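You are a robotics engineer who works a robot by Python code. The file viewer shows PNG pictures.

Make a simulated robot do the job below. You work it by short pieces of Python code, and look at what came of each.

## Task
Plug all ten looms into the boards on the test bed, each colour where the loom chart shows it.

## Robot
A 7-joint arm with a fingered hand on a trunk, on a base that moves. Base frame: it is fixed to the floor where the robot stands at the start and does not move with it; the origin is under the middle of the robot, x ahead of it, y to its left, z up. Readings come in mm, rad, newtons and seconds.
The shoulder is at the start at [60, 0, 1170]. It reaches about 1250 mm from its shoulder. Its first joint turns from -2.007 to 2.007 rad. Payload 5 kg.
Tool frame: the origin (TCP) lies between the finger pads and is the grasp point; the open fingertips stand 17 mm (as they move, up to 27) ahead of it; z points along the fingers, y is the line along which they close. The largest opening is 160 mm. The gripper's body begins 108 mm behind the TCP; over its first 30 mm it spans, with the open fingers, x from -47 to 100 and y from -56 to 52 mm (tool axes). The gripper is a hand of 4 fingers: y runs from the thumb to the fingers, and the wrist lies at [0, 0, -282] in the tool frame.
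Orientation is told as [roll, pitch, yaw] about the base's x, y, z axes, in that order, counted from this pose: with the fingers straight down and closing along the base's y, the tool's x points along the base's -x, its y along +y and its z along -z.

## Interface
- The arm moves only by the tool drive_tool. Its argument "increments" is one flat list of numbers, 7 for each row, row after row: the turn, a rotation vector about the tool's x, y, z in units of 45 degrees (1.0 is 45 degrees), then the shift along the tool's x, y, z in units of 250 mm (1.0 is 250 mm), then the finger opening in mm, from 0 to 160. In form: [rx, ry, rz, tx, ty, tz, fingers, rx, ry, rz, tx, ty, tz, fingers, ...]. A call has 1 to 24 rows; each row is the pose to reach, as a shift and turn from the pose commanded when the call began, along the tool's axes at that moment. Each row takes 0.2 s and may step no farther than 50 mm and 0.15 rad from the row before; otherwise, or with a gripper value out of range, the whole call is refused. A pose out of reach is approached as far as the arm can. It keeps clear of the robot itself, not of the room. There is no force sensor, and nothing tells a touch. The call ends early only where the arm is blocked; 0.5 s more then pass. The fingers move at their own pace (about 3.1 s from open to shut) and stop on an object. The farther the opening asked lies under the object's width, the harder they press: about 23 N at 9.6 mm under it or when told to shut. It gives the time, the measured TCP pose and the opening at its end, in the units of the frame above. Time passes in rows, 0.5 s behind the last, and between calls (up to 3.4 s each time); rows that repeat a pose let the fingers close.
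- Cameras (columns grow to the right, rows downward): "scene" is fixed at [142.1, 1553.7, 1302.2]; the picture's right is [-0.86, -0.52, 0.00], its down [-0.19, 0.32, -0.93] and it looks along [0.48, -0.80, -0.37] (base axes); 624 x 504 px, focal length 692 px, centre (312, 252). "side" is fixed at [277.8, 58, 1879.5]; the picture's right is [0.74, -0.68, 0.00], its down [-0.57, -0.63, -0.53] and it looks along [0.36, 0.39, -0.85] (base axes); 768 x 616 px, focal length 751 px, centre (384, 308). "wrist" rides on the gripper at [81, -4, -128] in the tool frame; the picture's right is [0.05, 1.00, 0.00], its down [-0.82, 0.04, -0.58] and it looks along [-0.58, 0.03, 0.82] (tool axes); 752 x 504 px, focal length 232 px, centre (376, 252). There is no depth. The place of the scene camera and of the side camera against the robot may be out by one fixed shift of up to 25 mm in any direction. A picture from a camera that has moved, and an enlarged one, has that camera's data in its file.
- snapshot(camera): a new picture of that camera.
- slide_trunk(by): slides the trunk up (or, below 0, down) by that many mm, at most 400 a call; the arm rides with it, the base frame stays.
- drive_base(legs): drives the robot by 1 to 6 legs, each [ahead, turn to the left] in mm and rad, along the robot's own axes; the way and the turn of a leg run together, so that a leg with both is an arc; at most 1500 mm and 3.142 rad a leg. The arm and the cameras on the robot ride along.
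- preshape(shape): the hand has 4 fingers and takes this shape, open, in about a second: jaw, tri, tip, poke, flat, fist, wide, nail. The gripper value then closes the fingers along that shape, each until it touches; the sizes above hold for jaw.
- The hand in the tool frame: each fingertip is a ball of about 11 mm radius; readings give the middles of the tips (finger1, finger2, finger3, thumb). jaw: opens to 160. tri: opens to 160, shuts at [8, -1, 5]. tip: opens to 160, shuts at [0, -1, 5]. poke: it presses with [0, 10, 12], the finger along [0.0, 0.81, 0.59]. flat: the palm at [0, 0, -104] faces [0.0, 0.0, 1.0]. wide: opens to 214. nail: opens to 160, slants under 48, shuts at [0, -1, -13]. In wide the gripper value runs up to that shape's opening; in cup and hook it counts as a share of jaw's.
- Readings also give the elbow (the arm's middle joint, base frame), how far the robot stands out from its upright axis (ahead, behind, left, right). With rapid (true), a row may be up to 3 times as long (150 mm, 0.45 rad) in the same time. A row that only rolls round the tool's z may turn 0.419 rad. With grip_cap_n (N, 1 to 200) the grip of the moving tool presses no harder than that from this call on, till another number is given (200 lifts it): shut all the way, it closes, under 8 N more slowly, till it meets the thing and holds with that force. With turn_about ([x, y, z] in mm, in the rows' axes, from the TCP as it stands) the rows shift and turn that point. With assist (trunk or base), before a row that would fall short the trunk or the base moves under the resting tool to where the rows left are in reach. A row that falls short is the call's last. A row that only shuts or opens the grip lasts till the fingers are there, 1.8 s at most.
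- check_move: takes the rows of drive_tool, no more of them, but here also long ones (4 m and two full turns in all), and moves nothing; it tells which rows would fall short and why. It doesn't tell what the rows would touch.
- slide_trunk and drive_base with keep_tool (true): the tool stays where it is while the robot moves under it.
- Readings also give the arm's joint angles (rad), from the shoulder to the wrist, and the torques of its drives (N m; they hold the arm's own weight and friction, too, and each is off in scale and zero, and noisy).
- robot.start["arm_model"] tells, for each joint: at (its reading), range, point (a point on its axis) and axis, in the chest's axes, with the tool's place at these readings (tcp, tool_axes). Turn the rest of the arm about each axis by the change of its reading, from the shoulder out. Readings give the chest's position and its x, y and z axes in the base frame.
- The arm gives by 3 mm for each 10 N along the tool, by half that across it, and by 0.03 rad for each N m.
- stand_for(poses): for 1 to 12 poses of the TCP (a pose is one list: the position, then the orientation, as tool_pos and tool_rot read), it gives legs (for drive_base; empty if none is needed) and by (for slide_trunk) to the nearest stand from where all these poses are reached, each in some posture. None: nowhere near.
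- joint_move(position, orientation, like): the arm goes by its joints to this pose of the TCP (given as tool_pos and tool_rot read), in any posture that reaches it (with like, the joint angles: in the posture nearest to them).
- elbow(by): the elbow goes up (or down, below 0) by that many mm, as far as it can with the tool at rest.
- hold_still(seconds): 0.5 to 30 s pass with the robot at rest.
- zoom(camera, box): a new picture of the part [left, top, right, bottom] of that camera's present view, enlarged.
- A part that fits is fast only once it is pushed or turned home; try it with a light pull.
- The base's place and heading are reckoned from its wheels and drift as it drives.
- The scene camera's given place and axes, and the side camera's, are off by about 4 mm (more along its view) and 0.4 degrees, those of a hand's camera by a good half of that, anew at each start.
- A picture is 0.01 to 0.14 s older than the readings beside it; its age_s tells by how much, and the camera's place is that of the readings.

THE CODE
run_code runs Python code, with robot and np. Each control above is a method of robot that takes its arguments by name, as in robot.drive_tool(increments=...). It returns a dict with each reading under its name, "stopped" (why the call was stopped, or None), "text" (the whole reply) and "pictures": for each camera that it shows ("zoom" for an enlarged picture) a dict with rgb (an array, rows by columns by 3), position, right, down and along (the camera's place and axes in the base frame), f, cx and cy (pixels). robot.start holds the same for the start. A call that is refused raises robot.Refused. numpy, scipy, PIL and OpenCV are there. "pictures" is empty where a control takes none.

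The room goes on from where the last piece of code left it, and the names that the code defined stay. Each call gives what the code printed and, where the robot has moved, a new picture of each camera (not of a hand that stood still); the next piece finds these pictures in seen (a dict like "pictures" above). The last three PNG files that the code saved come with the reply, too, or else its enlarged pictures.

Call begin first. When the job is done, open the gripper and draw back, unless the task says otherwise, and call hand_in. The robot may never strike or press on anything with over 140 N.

Request:
begin()

```text
The code runs in /workdir/runs/start0.
time: 0.0
tool_pos: [150.5, 621.1, 1128.7]
tool_rot: [0.002, -0.001, 0.002]
grip_width: 159.9
shape: jaw
fingertips: [[30.3, 89.6, 7.7], [0.1, 89.7, 6.6], [-29.9, 90.3, 6.3], [0.5, -91.3, 4.3]]
joint angles: [-0.878, 0.436, 0.705, 1.78, -0.323, 1.042, 0.131]
joint torques: [-0.12, -32.28, 4.74, -13.73, -0.01, -0.31, 0.04]
elbow: [194.2, 198.2, 1608.4]
trunk travel left (down, up): [-525.0, 465.0]
robot x, y, heading: [3.0, -0.7, -0.001]
stands out: [310.0, 310.0, 723.0, 350.0]
chest position: [0.5, 0.6, 1169.0]
chest axes: [[1.0, 0.0, 0.0], [0.0, 1.0, -0.0003], [0.0, 0.0003, 1.0]]
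at 0 s; pictures: scene, wrist, side
```

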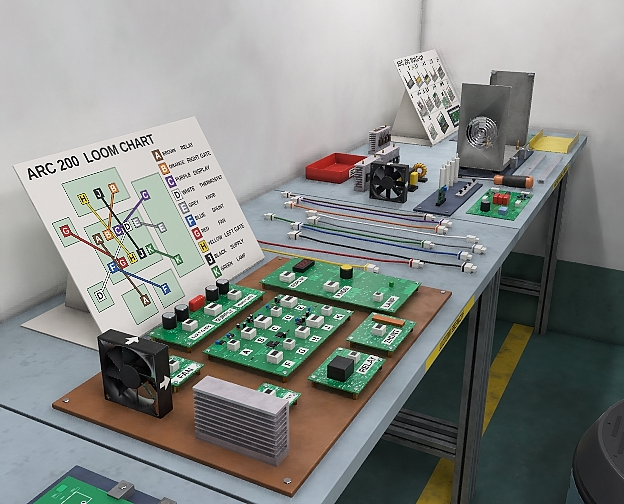

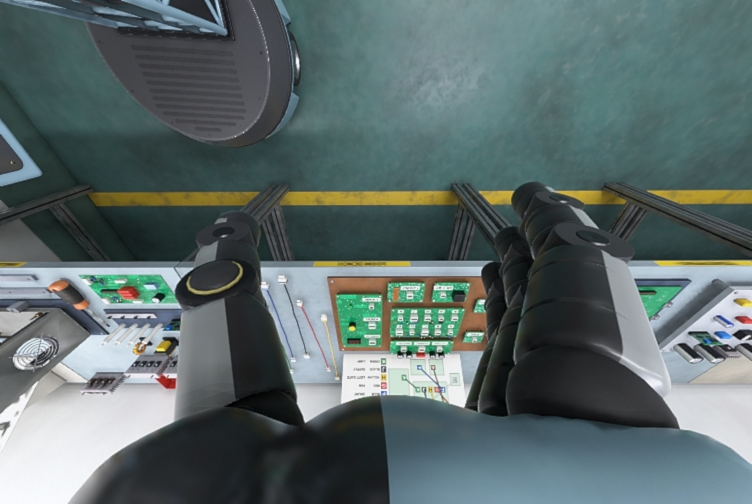

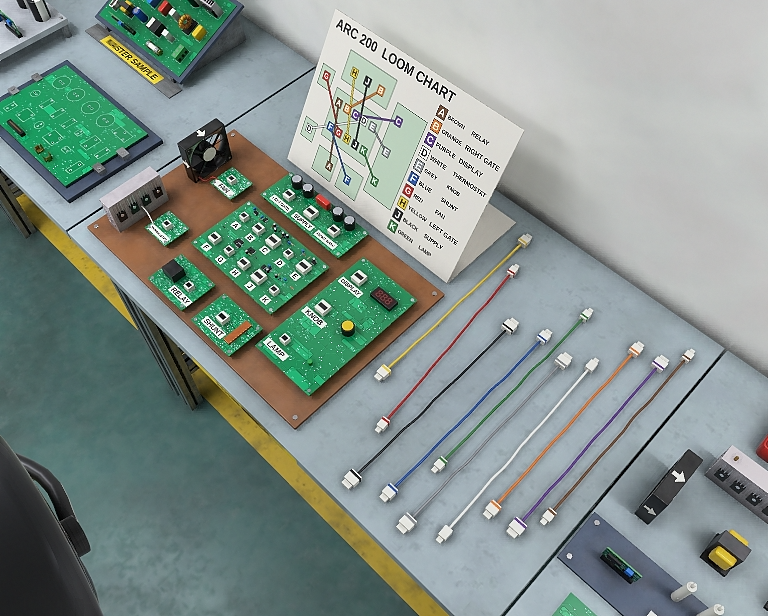

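```python
from PIL import Image
import cv2
def save(p,name):
    Image.fromarray(p['rgb'] if isinstance(p,dict) else p).save(name)
print(robot.start.keys())
print(robot.start['arm_model'])
for k,p in robot.start['pictures'].items():
    print(k,{a:b for a,b in p.items() if a!='rgb'})
r=robot.zoom(camera='side',box=[280,0,540,290]); save(r['pictures']['zoom'],'a.png')
print({a:b for a,b in r['pictures']['zoom'].items() if a!='rgb'}, r['pictures']['zoom']['rgb'].shape)
r=robot.zoom(camera='scene',box=[10,110,270,340]); save(r['pictures']['zoom'],'b.png')
r=robot.zoom(camera='side',box=[130,150,430,410]); save(r['pictures']['zoom'],'c.png')
```

```text
dict_keys(['stopped', 'text', 'time', 'tool_pos', 'tool_rot', 'grip_width', 'shape', 'fingertips', 'joint angles', 'joint torques', 'elbow', 'trunk travel left (down, up)', 'robot x, y, heading', 'stands out', 'chest position', 'chest axes', 'pictures', 'arm_model'])
{'at': [-0.8772, 0.43686, 0.70564, 1.78076, -0.32323, 1.04283, 0.13055], 'range': [[-1.95477, 1.95477], [-0.31416, 2.70526], [-2.56563, 2.56563], [0.03491, 2.56563], [-2.86234, 2.86234], [-2.00713, 2.00713], [-3.00197, 3.00197]], 'point': [[60.0, -0.3, -99.9], [60.0, -0.4, 0.1], [100.5, 48.3, 135.8], [192.5, 202.7, 438.5], [186.8, 351.3, 399.7], [151.4, 619.7, 241.9], [151.4, 619.7, 171.9]], 'axis': [[0.0, 0.0003, -1.0], [-0.7689, 0.6393, 0.0002], [0.2705, 0.3251, 0.9062], [-0.961, 0.0347, 0.2744], [-0.1129, 0.8565, -0.5036], [-0.9914, -0.1306, 0.0], [0.0, 0.0002, -1.0]], 'slides': [False, False, False, False, False, False, False], 'tcp': [151.4, 619.7, -39.9], 'tool_axes': [[-1.0, -0.0004, 0.0], [-0.0004, 1.0, 0.0002], [0.0, 0.0002, -1.0]]}
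scene {'position': array([ 142.1, 1553.7, 1302.2]), 'right': array([-0.8564, -0.5163,  0.    ]), 'down': array([-0.1918,  0.3181, -0.9285]), 'along': array([ 0.4794, -0.7951, -0.3714]), 'f': 692.4, 'cx': 312.0, 'cy': 252.0, 'age_s': 0.086}
wrist {'position': array([  70.7,  616.3, 1258.1]), 'right': array([-5.170e-02,  9.986e-01,  2.000e-04]), 'down': array([0.8155, 0.0421, 0.5772]), 'along': array([ 0.5764,  0.0301, -0.8166]), 'f': 231.7, 'cx': 376.0, 'cy': 252.0, 'age_s': 0.042}
side {'position': array([ 277.8,   58. , 1879.5]), 'right': array([ 0.7377, -0.6752,  0.    ]), 'down': array([-0.5723, -0.6253, -0.5305]), 'along': array([ 0.3582,  0.3913, -0.8477]), 'f': 750.7, 'cx': 384.0, 'cy': 308.0, 'age_s': 0.084}
{'position': array([ 277.8,   58. , 1879.5]), 'right': array([ 0.7377, -0.6752,  0.    ]), 'down': array([-0.5723, -0.6253, -0.5305]), 'along': array([ 0.3582,  0.3913, -0.8477]), 'f': 1594.5, 'cx': 328.8, 'cy': 654.2, 'age_s': 0.084} (616, 768, 3)
at 0 s; pictures: a.png, b.png, c.png
```

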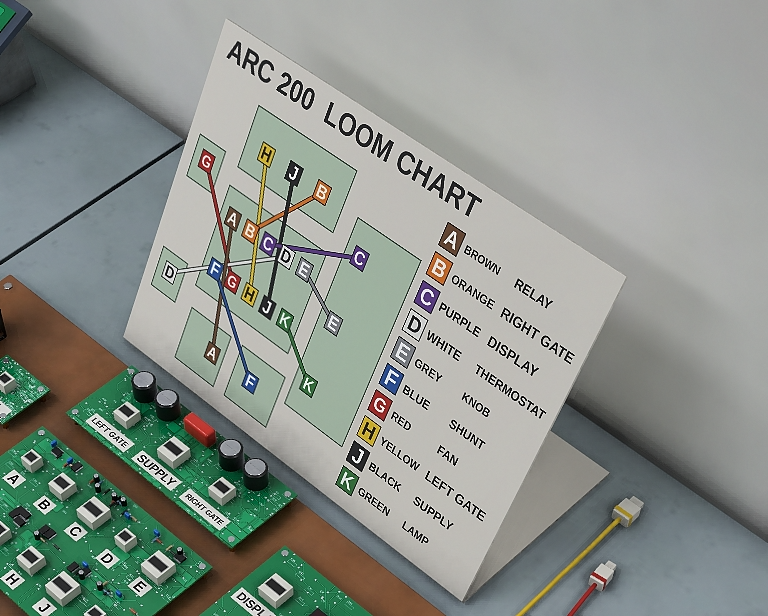

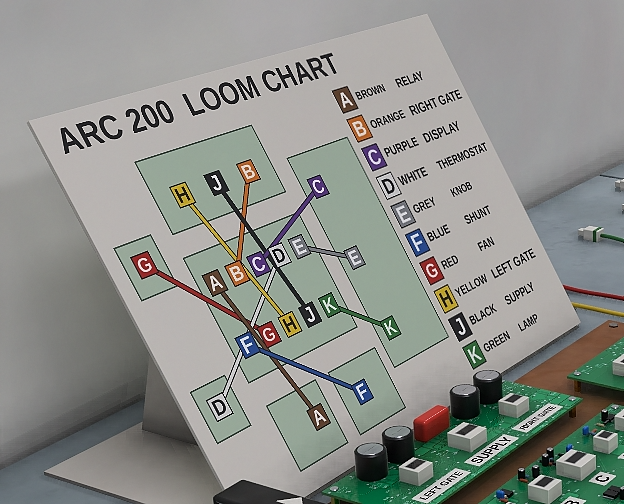

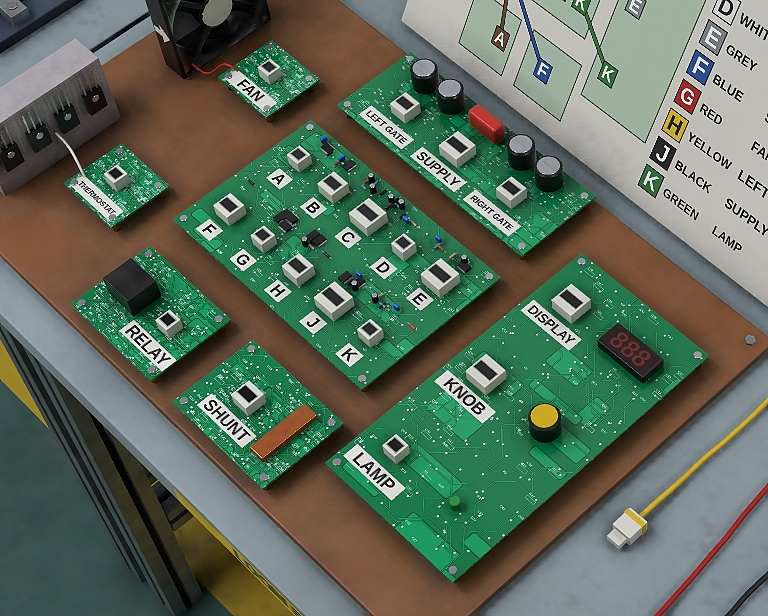

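```python
r=robot.zoom(camera='side',box=[330,420,458,548]); save(r['pictures']['zoom'],'a.png')
r=robot.zoom(camera='side',box=[200,200,328,303]); save(r['pictures']['zoom'],'b.png')
r=robot.zoom(camera='scene',box=[390,200,494,284]); save(r['pictures']['zoom'],'c.png')
```

```text
at 0 s; pictures: a.png, b.png, c.png
```

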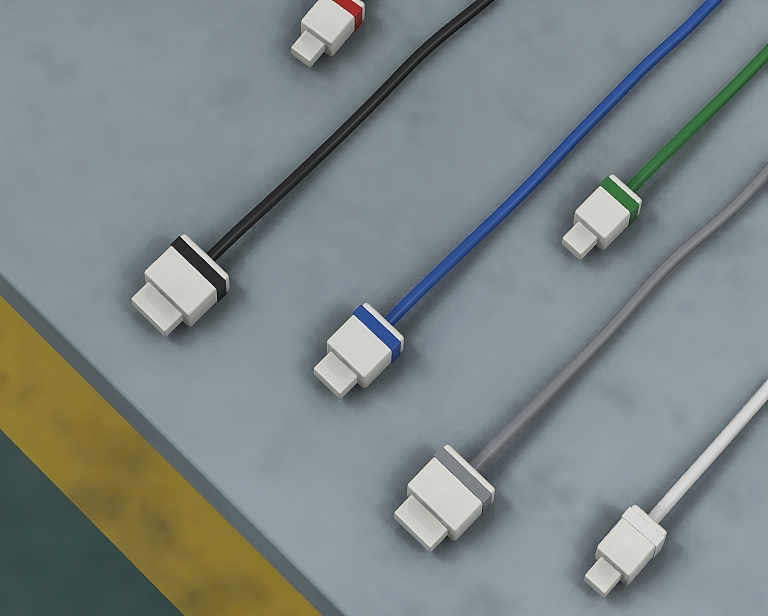

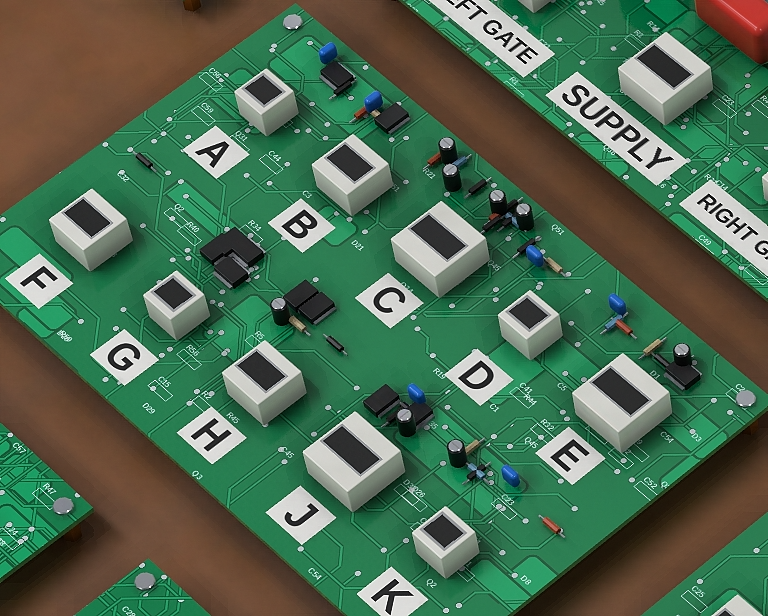

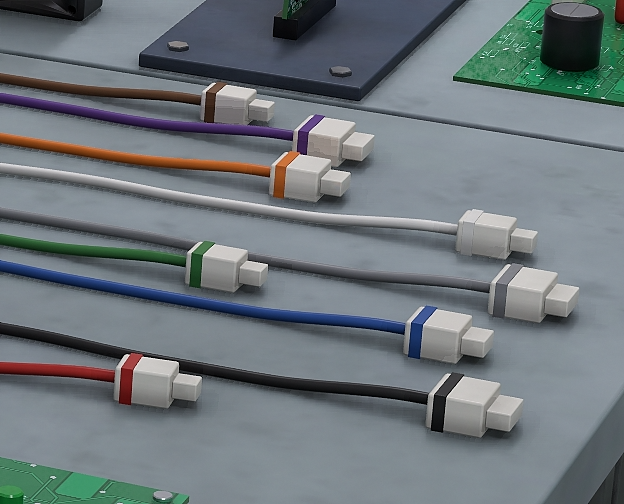

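```python
r=robot.zoom(camera='side',box=[490,270,618,373]); save(r['pictures']['zoom'],'a.png')
r=robot.zoom(camera='scene',box=[220,290,324,374]); save(r['pictures']['zoom'],'b.png')
r=robot.zoom(camera='scene',box=[250,180,354,264]); save(r['pictures']['zoom'],'c.png')
```

```text
at 0 s; pictures: a.png, b.png, c.png
```

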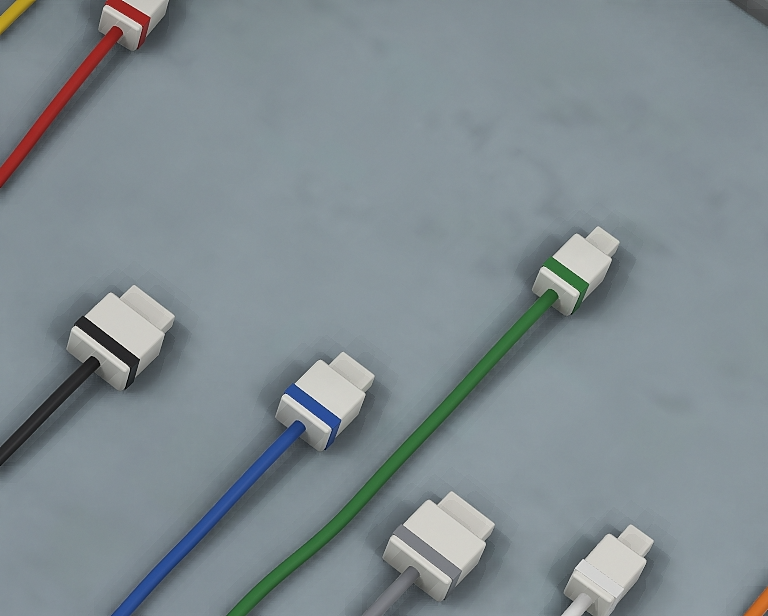

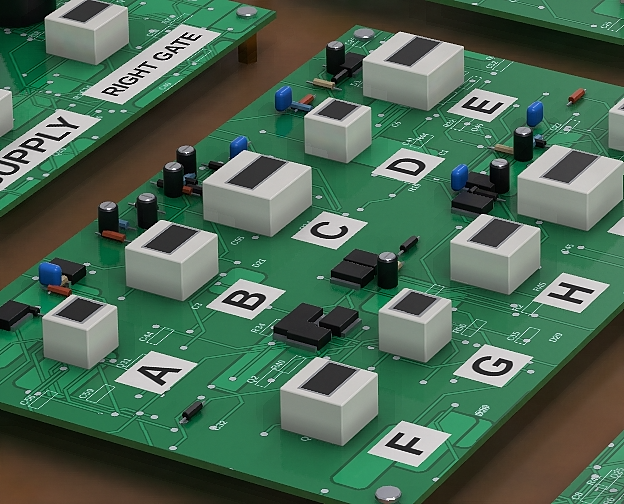

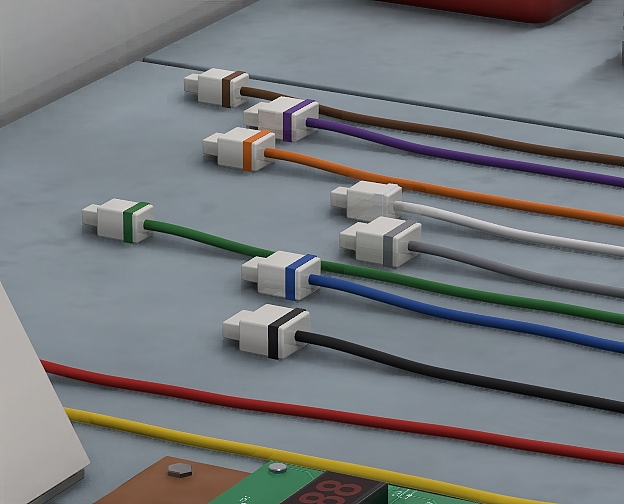

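```python
from scipy.spatial.transform import Rotation as Rot
np.set_printoptions(precision=2,suppress=True,linewidth=160)
def ray(p,u,v):
    d=np.array(p['along'])+np.array(p['right'])*(u-p['cx'])/p['f']+np.array(p['down'])*(v-p['cy'])/p['f']
    return np.array(p['position'],float),d/np.linalg.norm(d)
def onz(p,u,v,z):
    o,d=ray(p,u,v); return o+d*(z-o[2])/d[2]
def proj(p,X):
    X=np.asarray(X,float)-p['position']
    w=X@p['along']
    return np.stack([p['cx']+p['f']*(X@p['right'])/w,p['cy']+p['f']*(X@p['down'])/w],-1)
def tri(rays):
    A=np.zeros((3,3));b=np.zeros(3)
    for o,d in rays:
        M=np.eye(3)-np.outer(d,d);A+=M;b+=M@o
    X=np.linalg.solve(A,b)
    return X,[float(np.linalg.norm(np.cross(X-o,d))) for o,d in rays]
S0=robot.start['pictures']
zs=robot.zoom(camera='side',box=[200,200,328,303])['pictures']['zoom']
zc=robot.zoom(camera='scene',box=[220,290,324,374])['pictures']['zoom']
pts={'A':((263,90),(77,310)),'B':((348,161),(170,238)),'C':((436,233),(256,170)),'D':((527,312),(336,109)),'E':((619,387),(412,50)),'F':((86,216),(327,379)),'G':((172,292),(414,302)),'H':((261,369),(494,234)),'J':((350,447),(571,166))}
for k,(a,b) in pts.items():
    print(k,*tri([ray(zs,*a),ray(zc,*b)]))
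for k,(a,b) in {'bed near right':((296,418),(443,291)),'bed near left':((96,226),(288,481)),'blackplug':((352,478),(468,267)),'blackfar':((510,326),(294,235)),'chart top left':((335,8),(13,166)),'chart top right':((524,130),(194,117))}.items():
    print(k,*tri([ray(S0['side'],*a),ray(S0['scene'],*b)]))
```

```text
A [679.44 870.29 816.81] [5.840782645233877, 5.840782645233986]
B [681.44 830.53 817.34] [5.6120658491489985, 5.612065849149127]
C [683.83 790.76 817.89] [5.395945685068269, 5.395945685068423]
D [686.27 750.49 817.05] [5.717864125099318, 5.717864125098878]
E [688.68 710.9  817.39] [5.376816358216008, 5.3768163582159785]
F [611.24 866.42 817.13] [5.403684990351596, 5.4036849903517865]
G [613.45 826.17 817.35] [5.455749125198731, 5.455749125198613]
H [616.03 786.38 816.72] [5.243353844339946, 5.243353844339876]
J [618.04 746.41 817.33] [5.115474070046628, 5.115474070046445]
bed near right [504.02 504.49 793.06] [5.684223502900267, 5.684223502900374]
bed near left [ 471.67 1049.57  792.59] [4.51226007590159, 4.512260075901836]
blackplug [505.14 372.85 790.18] [5.438324028709431, 5.438324028709647]
blackfar [879.11 394.58 787.78] [6.542968653338459, 6.542968653338647]
chart top left [ 986.76  958.46 1049.78] [4.969050852641864, 4.969050852641699]
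chart top right [1012.01  538.66 1047.6 ] [5.285508515567336, 5.28550851556724]
at 0 s; pictures: 011_zoom.png, 012_zoom.png
```

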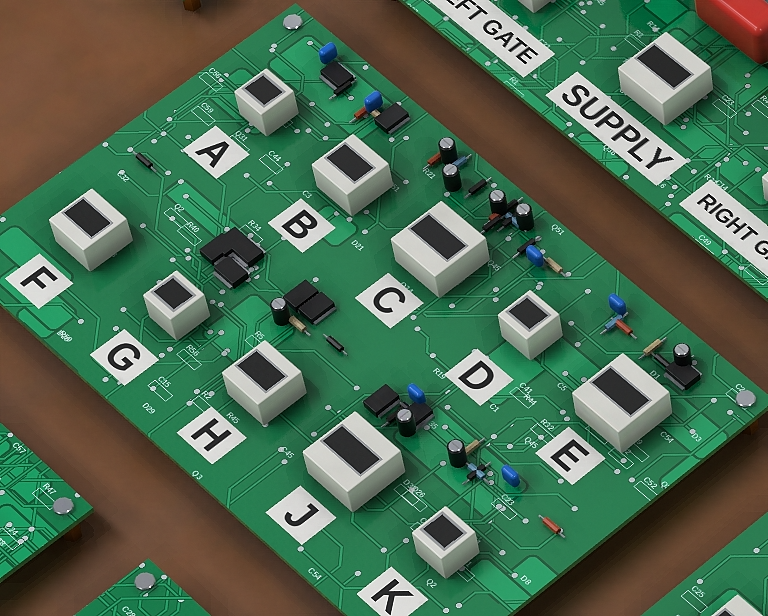

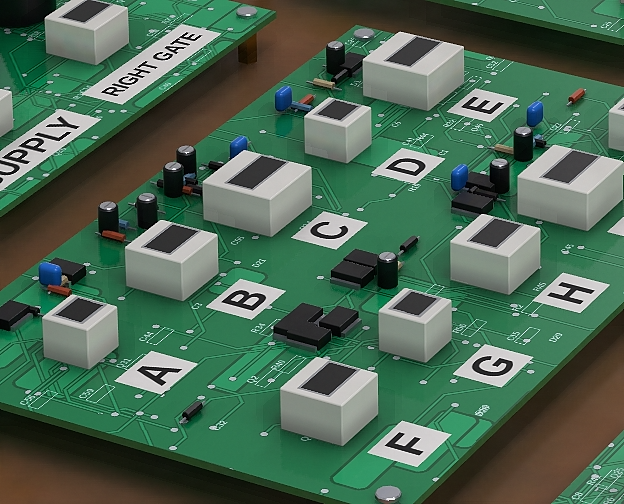

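```python
import time,datetime
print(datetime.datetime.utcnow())
def brief(r):
    print('t',r['time'],'pos',r['tool_pos'],'rot',r['tool_rot'],'grip',r['grip_width'],'stopped',r['stopped'])
r=robot.preshape(shape='tip'); print(r['text'])
ims=[]
for g in [60,30,16]:
    r=robot.drive_tool(increments=[0,0,0,0,0,0,g]*3); print(g,r['grip_width'],r['fingertips'],r['time'])
    ims.append(r['pictures']['wrist']['rgb'])
save(ims[-1],'a.png')
r=robot.preshape(shape='nail'); print(r['fingertips'])
for g in [60,40,30,22,16]:
    r=robot.drive_tool(increments=[0,0,0,0,0,0,g]*3); print(g,r['grip_width'],r['fingertips'],r['time'])
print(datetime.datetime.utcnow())
```

```text
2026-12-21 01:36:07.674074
time: 0.9
tool_pos: [150.6, 621.1, 1128.7]
tool_rot: [0.002, -0.001, 0.002]
grip_width: 159.9
shape: tip
fingertips: [[29.5, 121.4, -12.7], [0.1, 89.7, 6.6], [-29.8, 121.7, -13.6], [-0.1, -92.9, 4.0]]
joint angles: [-0.878, 0.436, 0.705, 1.78, -0.323, 1.042, 0.131]
joint torques: [0.33, -32.24, 4.39, -13.63, 0.01, -0.31, 0.07]
elbow: [194.2, 198.2, 1608.4]
trunk travel left (down, up): [-525.0, 465.0]
robot x, y, heading: [3.0, -0.7, -0.001]
stands out: [310.0, 310.0, 758.0, 350.0]
chest position: [0.5, 0.6, 1169.0]
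chest axes: [[1.0, 0.0, 0.0], [0.0, 1.0, -0.0003], [0.0, 0.0003, 1.0]]
60 59.6 [[30.1, 125.1, -14.5], [0.0, 39.6, 5.8], [-30.1, 125.0, -15.7], [0.1, -42.9, 3.6]] 3.6
Traceback (most recent call last):
  File "code5", line 10, in <module>
    ims.append(r['pictures']['wrist']['rgb'])
               ~~~~~~~~~~~~~^^^^^^^^^
KeyError: 'wrist'
at 4 s; pictures: scene, wrist, side
```

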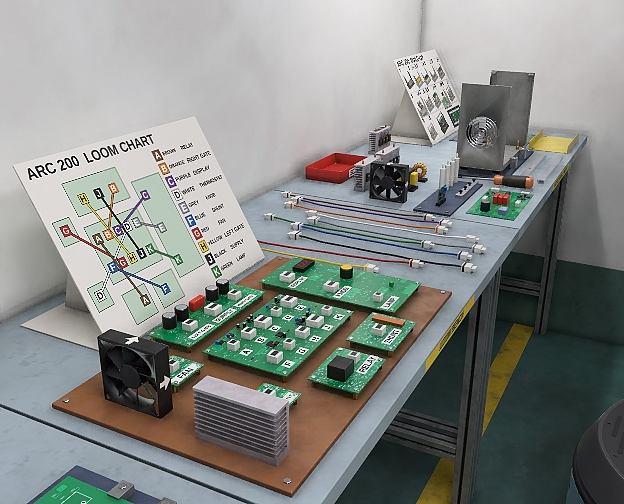

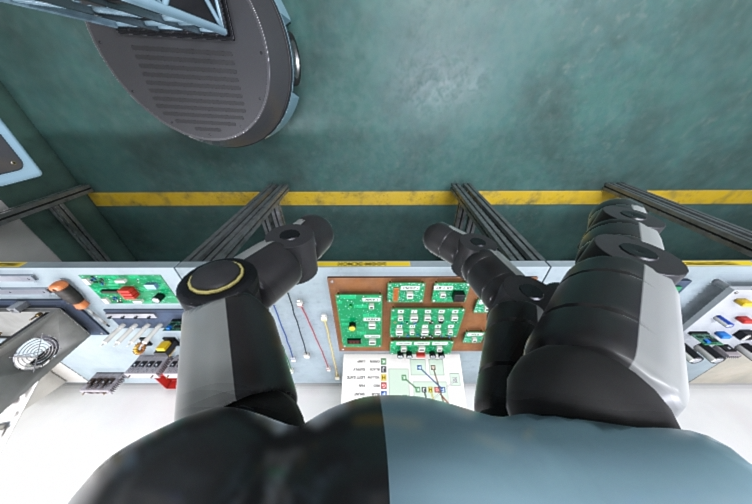

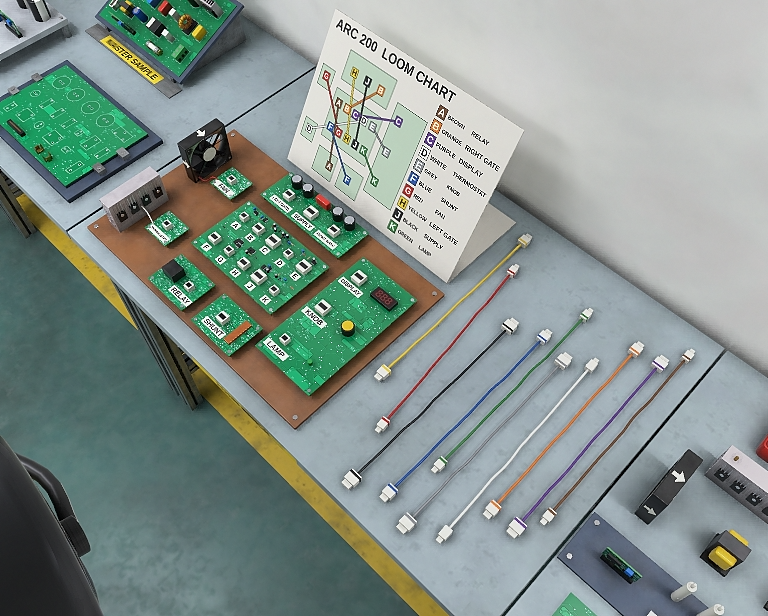

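```python
def snap(c): return robot.snapshot(camera=c)['pictures'][c]
def zoom(c,box): return robot.zoom(camera=c,box=[int(round(b)) for b in box])['pictures']['zoom']
for g in [30,18]:
    r=robot.drive_tool(increments=[0,0,0,0,0,0,g]*3); print(g,r['grip_width'],r['fingertips'],r['time'],r['pictures'].keys())
save(zoom('wrist',[226,160,526,361]),'a.png')
r=robot.preshape(shape='nail'); print(r['fingertips'])
for g in [60,40,30,24,18]:
    r=robot.drive_tool(increments=[0,0,0,0,0,0,g]*3); print(g,r['grip_width'],r['fingertips'],r['time'])
save(zoom('wrist',[226,160,526,361]),'b.png')
```

```text
30 29.9 [[30.1, 125.1, -14.5], [-0.1, 24.9, 7.0], [-30.1, 125.0, -15.7], [-0.7, -27.6, 4.3]] 5.5 dict_keys([])
18 17.4 [[30.1, 125.1, -14.5], [-0.2, 18.3, 5.6], [-30.1, 125.0, -15.7], [0.1, -21.8, 3.6]] 7.0 dict_keys([])
[[30.1, 125.1, -14.5], [-0.2, 88.8, 6.8], [-30.1, 125.0, -15.7], [0.0, -88.5, 5.2]]
60 59.8 [[30.4, 122.9, -13.4], [-0.4, 39.7, -1.9], [-30.4, 123.3, -13.3], [-1.4, -42.6, -5.1]] 10.8
40 38.6 [[29.2, 121.8, -13.3], [0.0, 29.5, -10.9], [-30.2, 122.2, -13.1], [0.3, -33.0, -14.2]] 12.7
30 28.8 [[29.3, 116.3, -7.6], [0.5, 25.0, -12.5], [-29.8, 116.5, -7.3], [-0.1, -27.7, -12.4]] 14.3
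24 24.4 [[30.3, 124.5, -14.4], [-0.3, 22.8, -12.2], [-30.4, 124.5, -14.5], [0.6, -25.3, -13.7]] 15.8
18 18.1 [[30.3, 124.9, -14.9], [-0.1, 18.9, -12.3], [-30.6, 124.1, -15.3], [-0.4, -21.6, -14.0]] 17.2
at 17 s; pictures: scene, wrist, side, a.png, b.png
```

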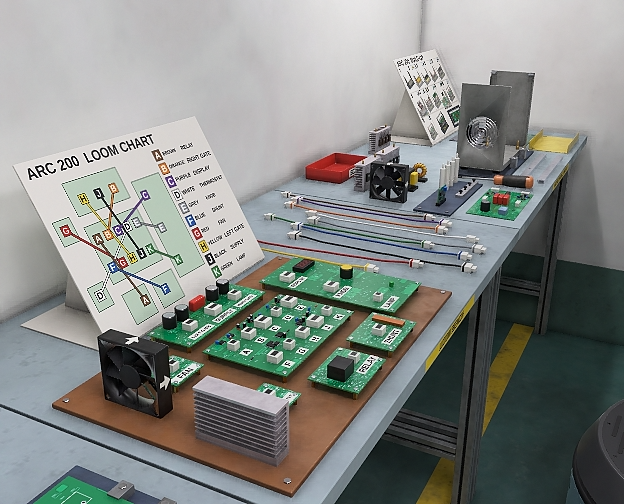

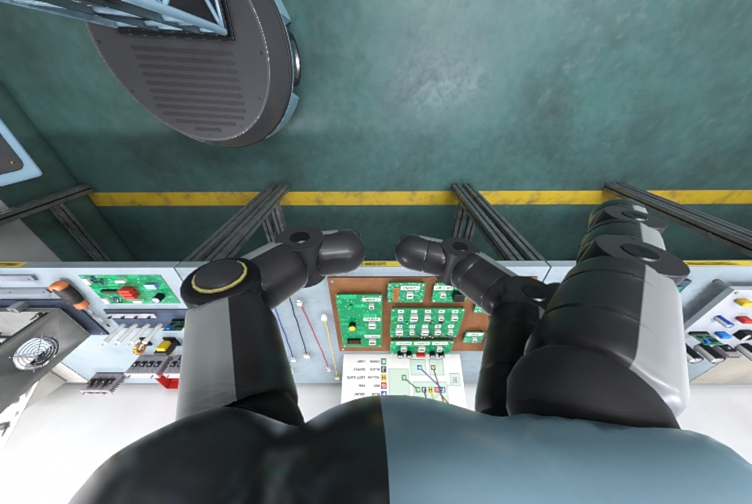

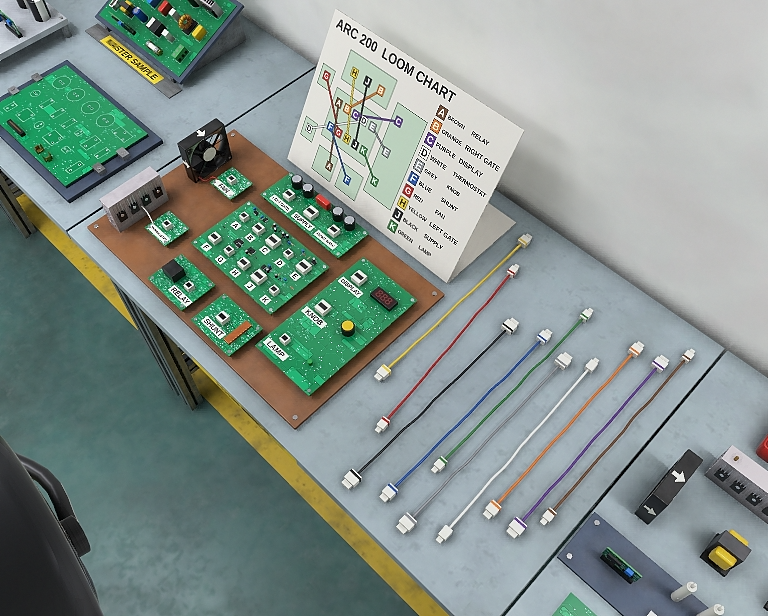

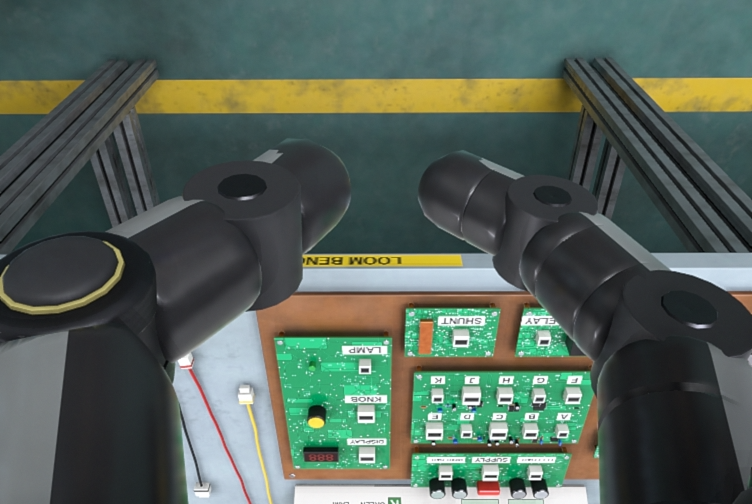

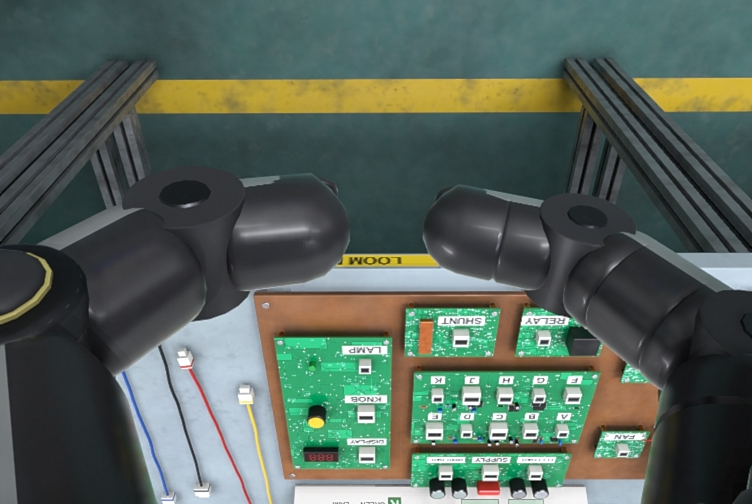

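```python
r=robot.preshape(shape='tip')
r=robot.slide_trunk(by=120); brief(r)
r=robot.drive_base(legs=[[0,-1.60],[-560,0],[0,1.60]]); print(r['text'])
```

```text
t 20.2 pos [151.7, 619.8, 1249.7] rot [0.001, -0.001, 0.002] grip 159.8 stopped None
time: 31.6
tool_pos: [171.3, 1180.5, 1249.2]
tool_rot: [-0.001, 0.0, -0.01]
grip_width: 159.8
shape: tip
fingertips: [[30.3, 124.9, -14.9], [0.4, 89.6, 6.5], [-30.6, 124.1, -15.3], [0.0, -92.5, 3.9]]
joint angles: [-0.878, 0.436, 0.707, 1.778, -0.323, 1.045, 0.131]
joint torques: [-0.26, -32.29, 5.14, -13.27, 0.1, -0.41, 0.05]
elbow: [207.9, 761.9, 1727.4]
trunk travel left (down, up): [-644.0, 346.0]
robot x, y, heading: [19.7, 562.7, -0.014]
stands out: [310.0, 310.0, 760.0, 350.0]
chest position: [14.6, 562.0, 1288.5]
chest axes: [[0.9999, -0.0102, -0.0001], [0.0102, 0.9999, -0.0003], [0.0001, 0.0003, 1.0]]
at 32 s; pictures: scene, wrist, side
```

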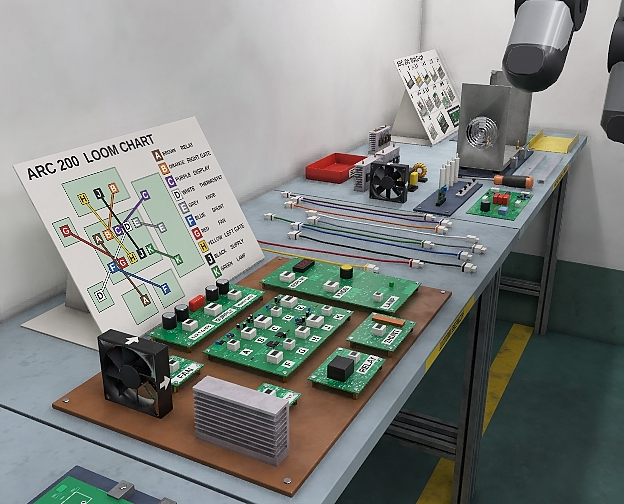

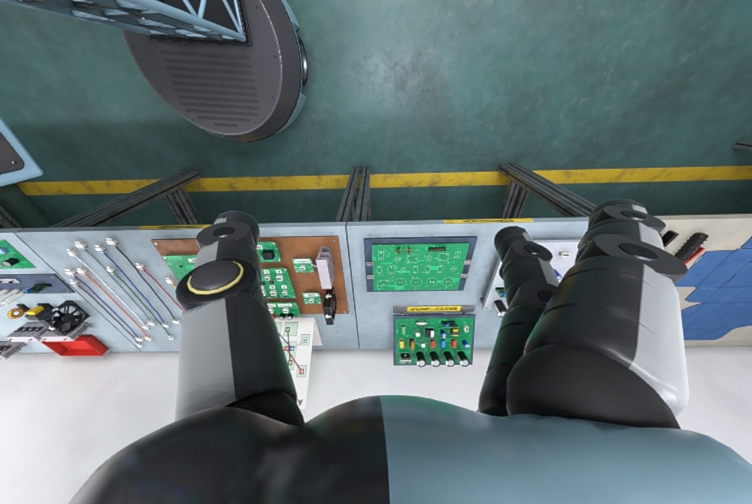

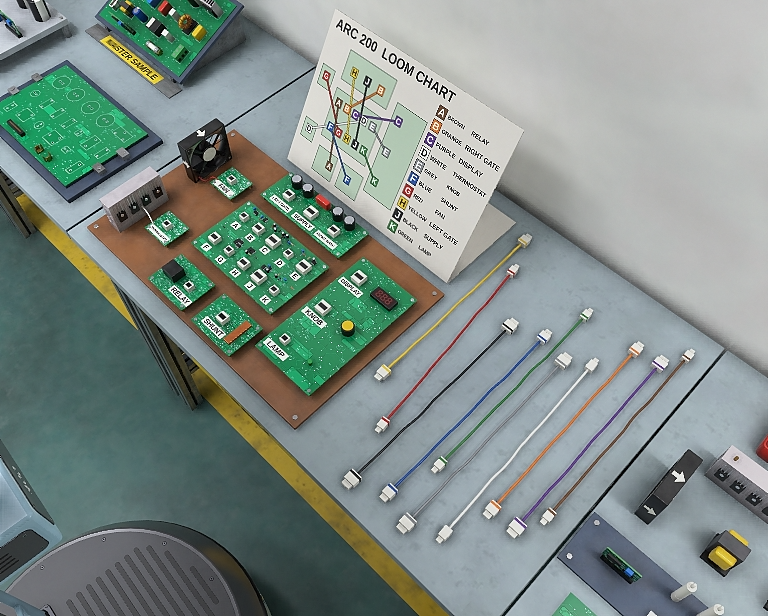

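```python
R0=np.diag([-1.,1,-1])
def rpy2R(rpy): return Rot.from_euler('xyz',rpy).as_matrix()@R0
def R2rpy(R): return Rot.from_matrix(R@R0).as_euler('xyz')
ST={}
def upd(r):
    ST['r']=r; ST['p']=np.array(r['tool_pos'],float); ST['R']=rpy2R(r['tool_rot']); ST['q']=np.array(r['joint angles'])
    return r
upd(r); ST['g']=160
def rows_for(way,step=30,astep=0.12,g=None,p0=None,Rr=None):
    """way: list of (p,R); returns absolute interpolated poses"""
    p=ST['p'] if p0 is None else p0; R=ST['R'] if Rr is None else Rr
    out=[]
    for (p1,R1) in way:
        p1=p if p1 is None else np.array(p1,float); R1=R if R1 is None else R1
        rv=Rot.from_matrix(R.T@R1).as_rotvec()
        n=max(1,int(np.ceil(max(np.linalg.norm(p1-p)/step,np.linalg.norm(rv)/astep))))
        for i in range(1,n+1):
            out.append((p+(p1-p)*i/n,R@Rot.from_rotvec(rv*i/n).as_matrix()))
        p,R=p1,R1
    return out
def enc(poses,p0,Rr,g):
    inc=[]
    for p,R in poses:
        inc+=list(Rot.from_matrix(Rr.T@R).as_rotvec()/(np.pi/4))+list(Rr.T@(p-p0)/250)+[g]
    return [float(x) for x in inc]
def run(poses,g=None,hold=0,**kw):
    if g is not None: ST['g']=g
    poses=poses+[poses[-1]]*hold
    p0,Rr=ST['p'],ST['R']
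    for i in range(0,len(poses),24):
        ch=poses[i:i+24]
        r=upd(robot.drive_tool(increments=enc(ch,p0,Rr,ST['g']),**kw))
        if r['stopped']:
            print('STOPPED',r['stopped']); raise RuntimeError(r['text'][:600])
        p0,Rr=ch[-1]
    return r
def go(p=None,R=None,g=None,step=30,astep=0.12,hold=0,**kw):
    return run(rows_for([(p,R)],step,astep),g,hold,**kw)
def path(way,g=None,step=30,astep=0.12,hold=0,**kw):
    return run(rows_for(way,step,astep),g,hold,**kw)
def chk(way):
    poses=rows_for(way,400,0.7)
    return robot.check_move(increments=enc(poses,ST['p'],ST['R'],ST['g']))['text']
def where():
    r=ST['r']; print('t',r['time'],'p',ST['p'],'rpy deg',np.degrees(r['tool_rot']),'g',r['grip_width'],'q',ST['q'],'elbow',r['elbow'],'chest',r['chest position'])
def RY(d): return Rot.from_euler('y',d,degrees=True).as_matrix()
def RZ(d): return Rot.from_euler('z',d,degrees=True).as_matrix()
def RX(d): return Rot.from_euler('x',d,degrees=True).as_matrix()
print(chk([((500,1000,1200),None),((620,760,1050),R0)]))
path([((500,1000,1200),None),((620,760,1050),R0)],step=45); where()
```

```text
every row is in reach
fingertips at the last pose, as now bent (base frame): [[590.0, 885.0, 1066.0], [620.0, 850.0, 1044.0], [650.0, 884.0, 1066.0], [620.0, 667.0, 1047.0]]
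t 35.2 p [ 620.7  761.3 1047.8] rpy deg [0.23 0.29 0.  ] g 159.8 q [ 0.02  0.59  0.47  2.02 -0.43  0.63 -0.85] elbow [385.0, 573.4, 1681.5] chest [14.3, 562.1, 1288.7]
at 35 s; pictures: scene, wrist, side
```

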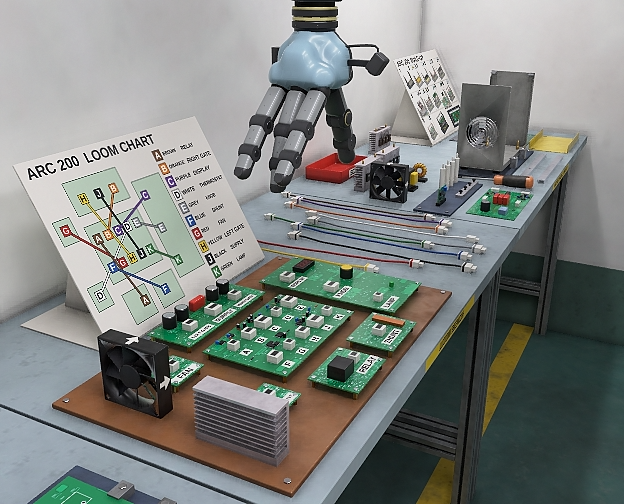

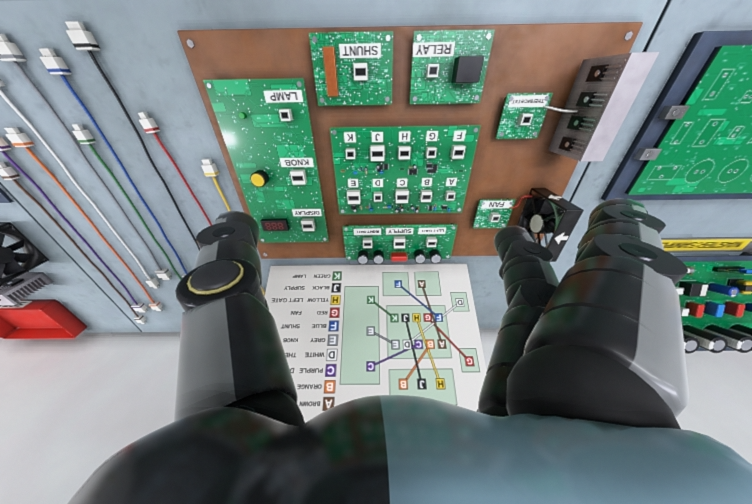

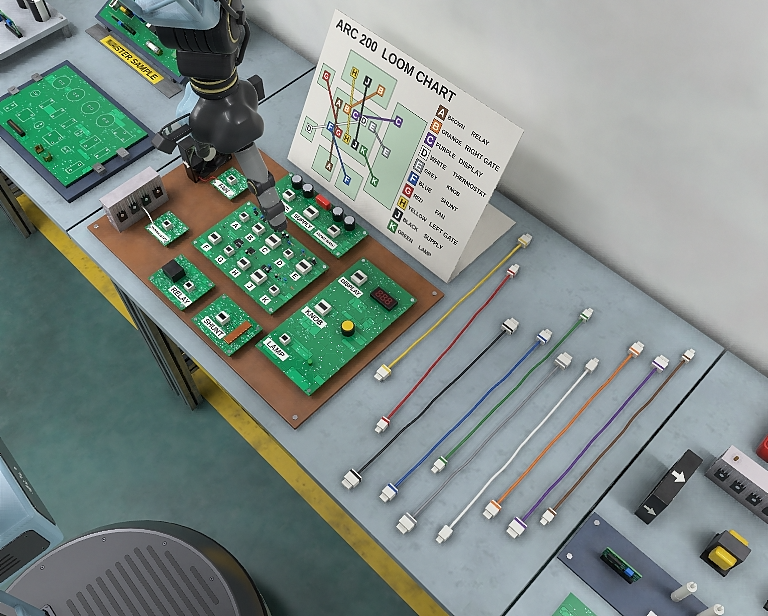

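```python
go((450,1040,1060),RZ(-59)@R0,g=20,step=45,hold=3); where(); print(ST['r']['fingertips'])
def zoomat(c,X,half,cam=None):
    """zoom on world point X; half = half-width in mm"""
    p=cam if cam is not None else (snap(c) if c=='wrist' else S0[c])
    uv=proj(p,X); d=(np.array(X)-p['position'])@p['along']
    H,W=p['rgb'].shape[:2]
    hw=max(half*p['f']/d,W/12); hw=min(hw,W/2); hh=hw*H/W
    u=np.clip(uv[0],hw,W-hw); v=np.clip(uv[1],hh,H-hh)
    return zoom(c,[u-hw,v-hh,u+hw,v+hh])
z=zoomat('scene',ST['p']+[0,0,70],160); save(z,'a.png'); HANDPIC=(z,ST['p'].copy(),ST['R'].copy(),ST['r']['fingertips'])
```

```text
t 38.0 p [ 448.  1039.5 1059.9] rpy deg [ -0.11  -0.17 -58.79] g 25.4 q [-0.75  0.57  0.21  1.96 -0.19  0.64  0.52] elbow [290.7, 772.0, 1686.9] chest [14.5, 562.0, 1288.7]
[[30.3, 124.1, -14.3], [-0.7, 18.6, 6.5], [-30.6, 124.1, -15.3], [0.2, -28.0, 4.1]]
at 38 s; pictures: scene, wrist, side, a.png
```

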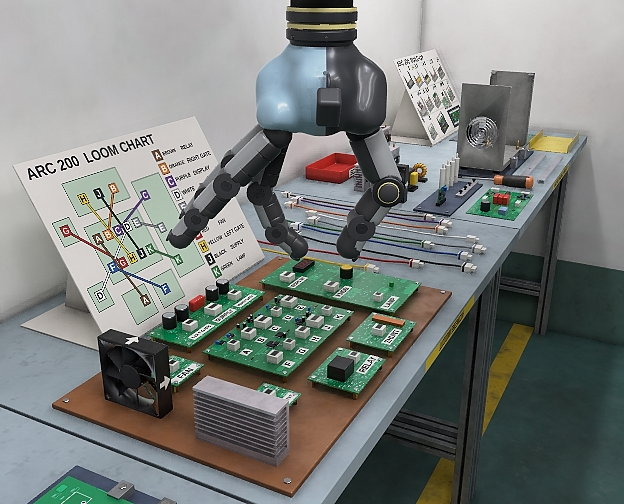

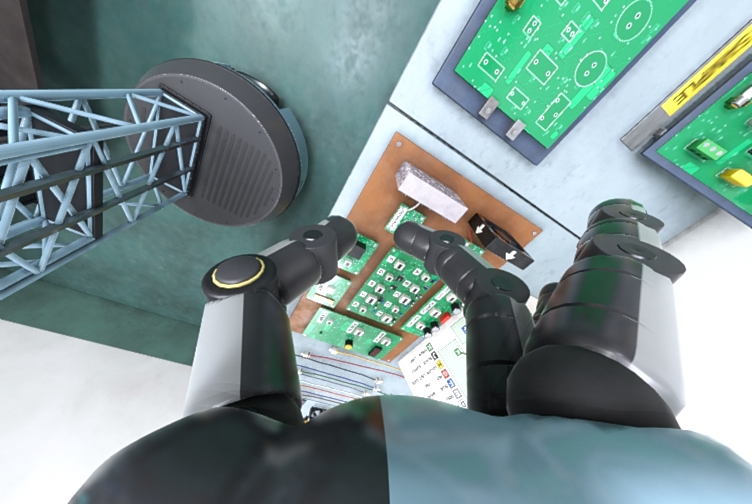

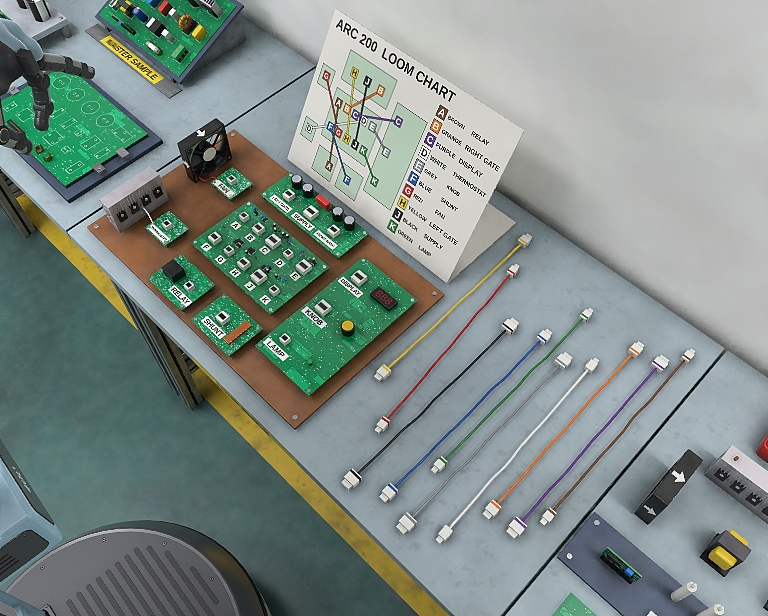

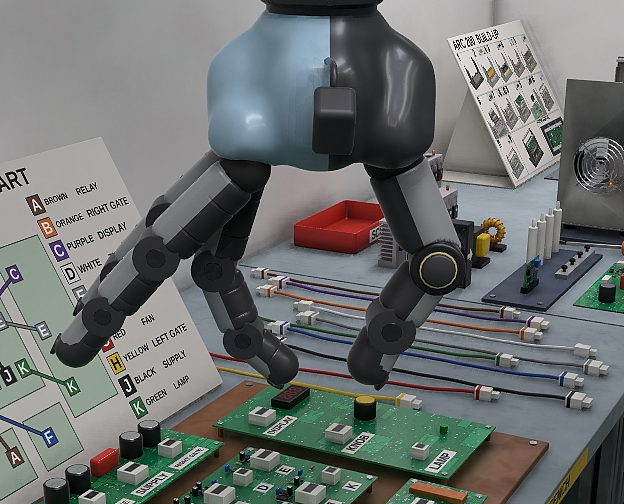

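```python
go(None,RZ(-59)@RY(20)@R0,g=18,hold=6); where(); print(ST['r']['fingertips'])
z=zoomat('scene',ST['p']+[0,0,10],75); save(z,'a.png'); HANDPIC=(z,ST['p'].copy(),ST['R'].copy(),ST['r']['fingertips'])
z=zoom('wrist',[276,180,476,314]); save(z,'b.png'); HANDW=(z,ST['p'].copy(),ST['R'].copy(),ST['r']['fingertips'])
```

```text
t 39.9 p [ 450.3 1038.6 1061.5] rpy deg [  0.23  19.88 -58.96] g 18.7 q [-0.42  0.59  0.41  2.03  0.24  0.5   0.01] elbow [352.2, 702.8, 1681.7] chest [14.6, 562.0, 1288.8]
[[29.9, 124.8, -15.1], [-0.3, 18.8, 6.1], [-30.0, 124.6, -15.2], [-0.2, -20.7, 3.6]]
at 40 s; pictures: scene, wrist, side, a.png, b.png
```

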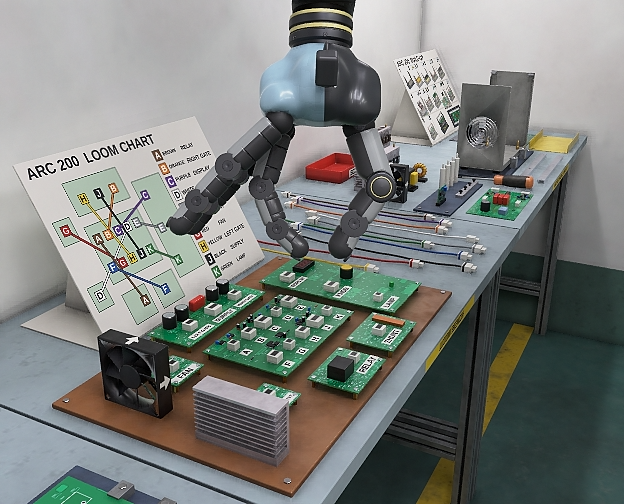

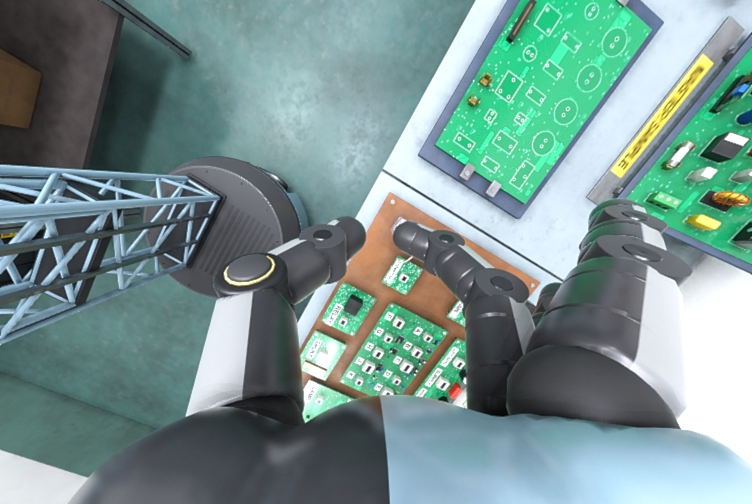

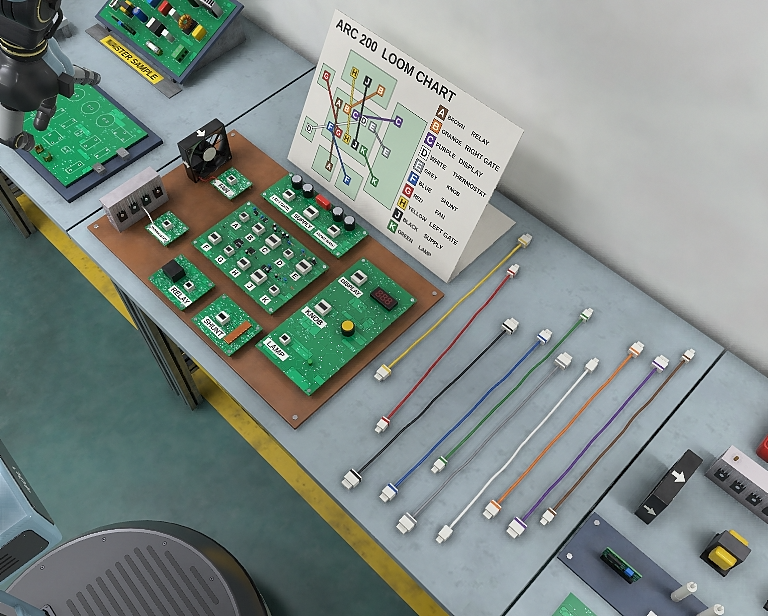

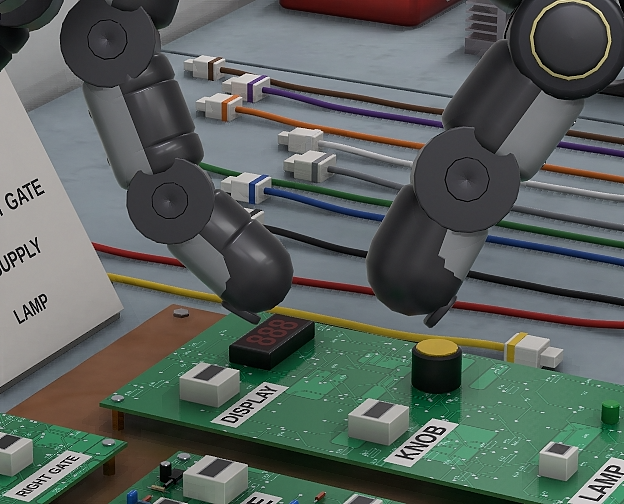

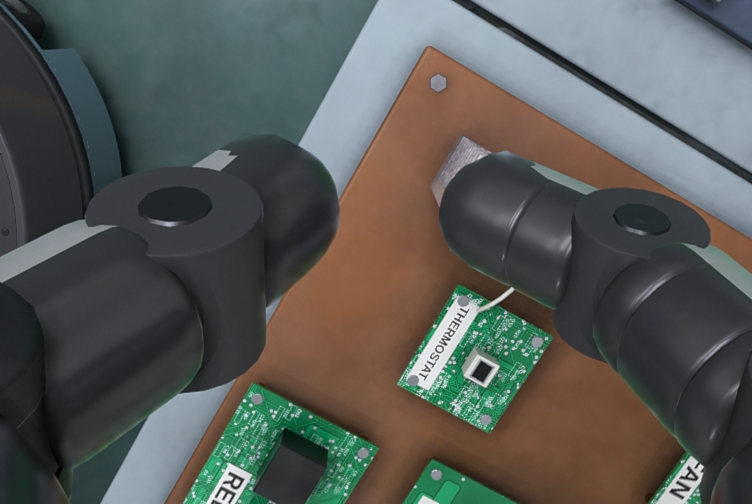

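```python
SV=[]
def wz(box=None):
    z=snap('wrist') if box is None else zoom('wrist',box)
    z=dict(z); z['tp']=ST['p'].copy(); z['tR']=ST['R'].copy(); return z
go((600,770,1020),RY(25)@R0,g=160,step=45,hold=8); where()
z=wz(); SV.append(z); 
z=wz([176,100,576,368]); save(z,'a.png')
print({a:b for a,b in z.items() if a!='rgb'})
print(z['tR'].T@(z['position']-z['tp']), z['tR'].T@z['along'])
```

```text
t 43.4 p [ 598.4  770.2 1019.7] rpy deg [-0.11 24.98 -0.23] g 159.8 q [ 0.03  0.82  0.49  1.76 -0.22  1.06 -1.03] elbow [464.3, 567.4, 1604.4] chest [14.7, 561.8, 1288.8]
{'position': array([ 579.6,  767.3, 1170.8]), 'right': array([-0.04,  1.  ,  0.02]), 'down': array([0.98, 0.04, 0.18]), 'along': array([ 0.18,  0.03, -0.98]), 'f': 435.7, 'cx': 376.0, 'cy': 285.8, 'age_s': 0.041, 'tp': array([ 598.4,  770.2, 1019.7]), 'tR': array([[-0.91,  0.  , -0.42],
       [ 0.  ,  1.  , -0.  ],
       [ 0.42, -0.  , -0.91]])}
[  80.84   -3.23 -129.02] [-0.58  0.03  0.82]
at 43 s; pictures: scene, wrist, side, a.png
```

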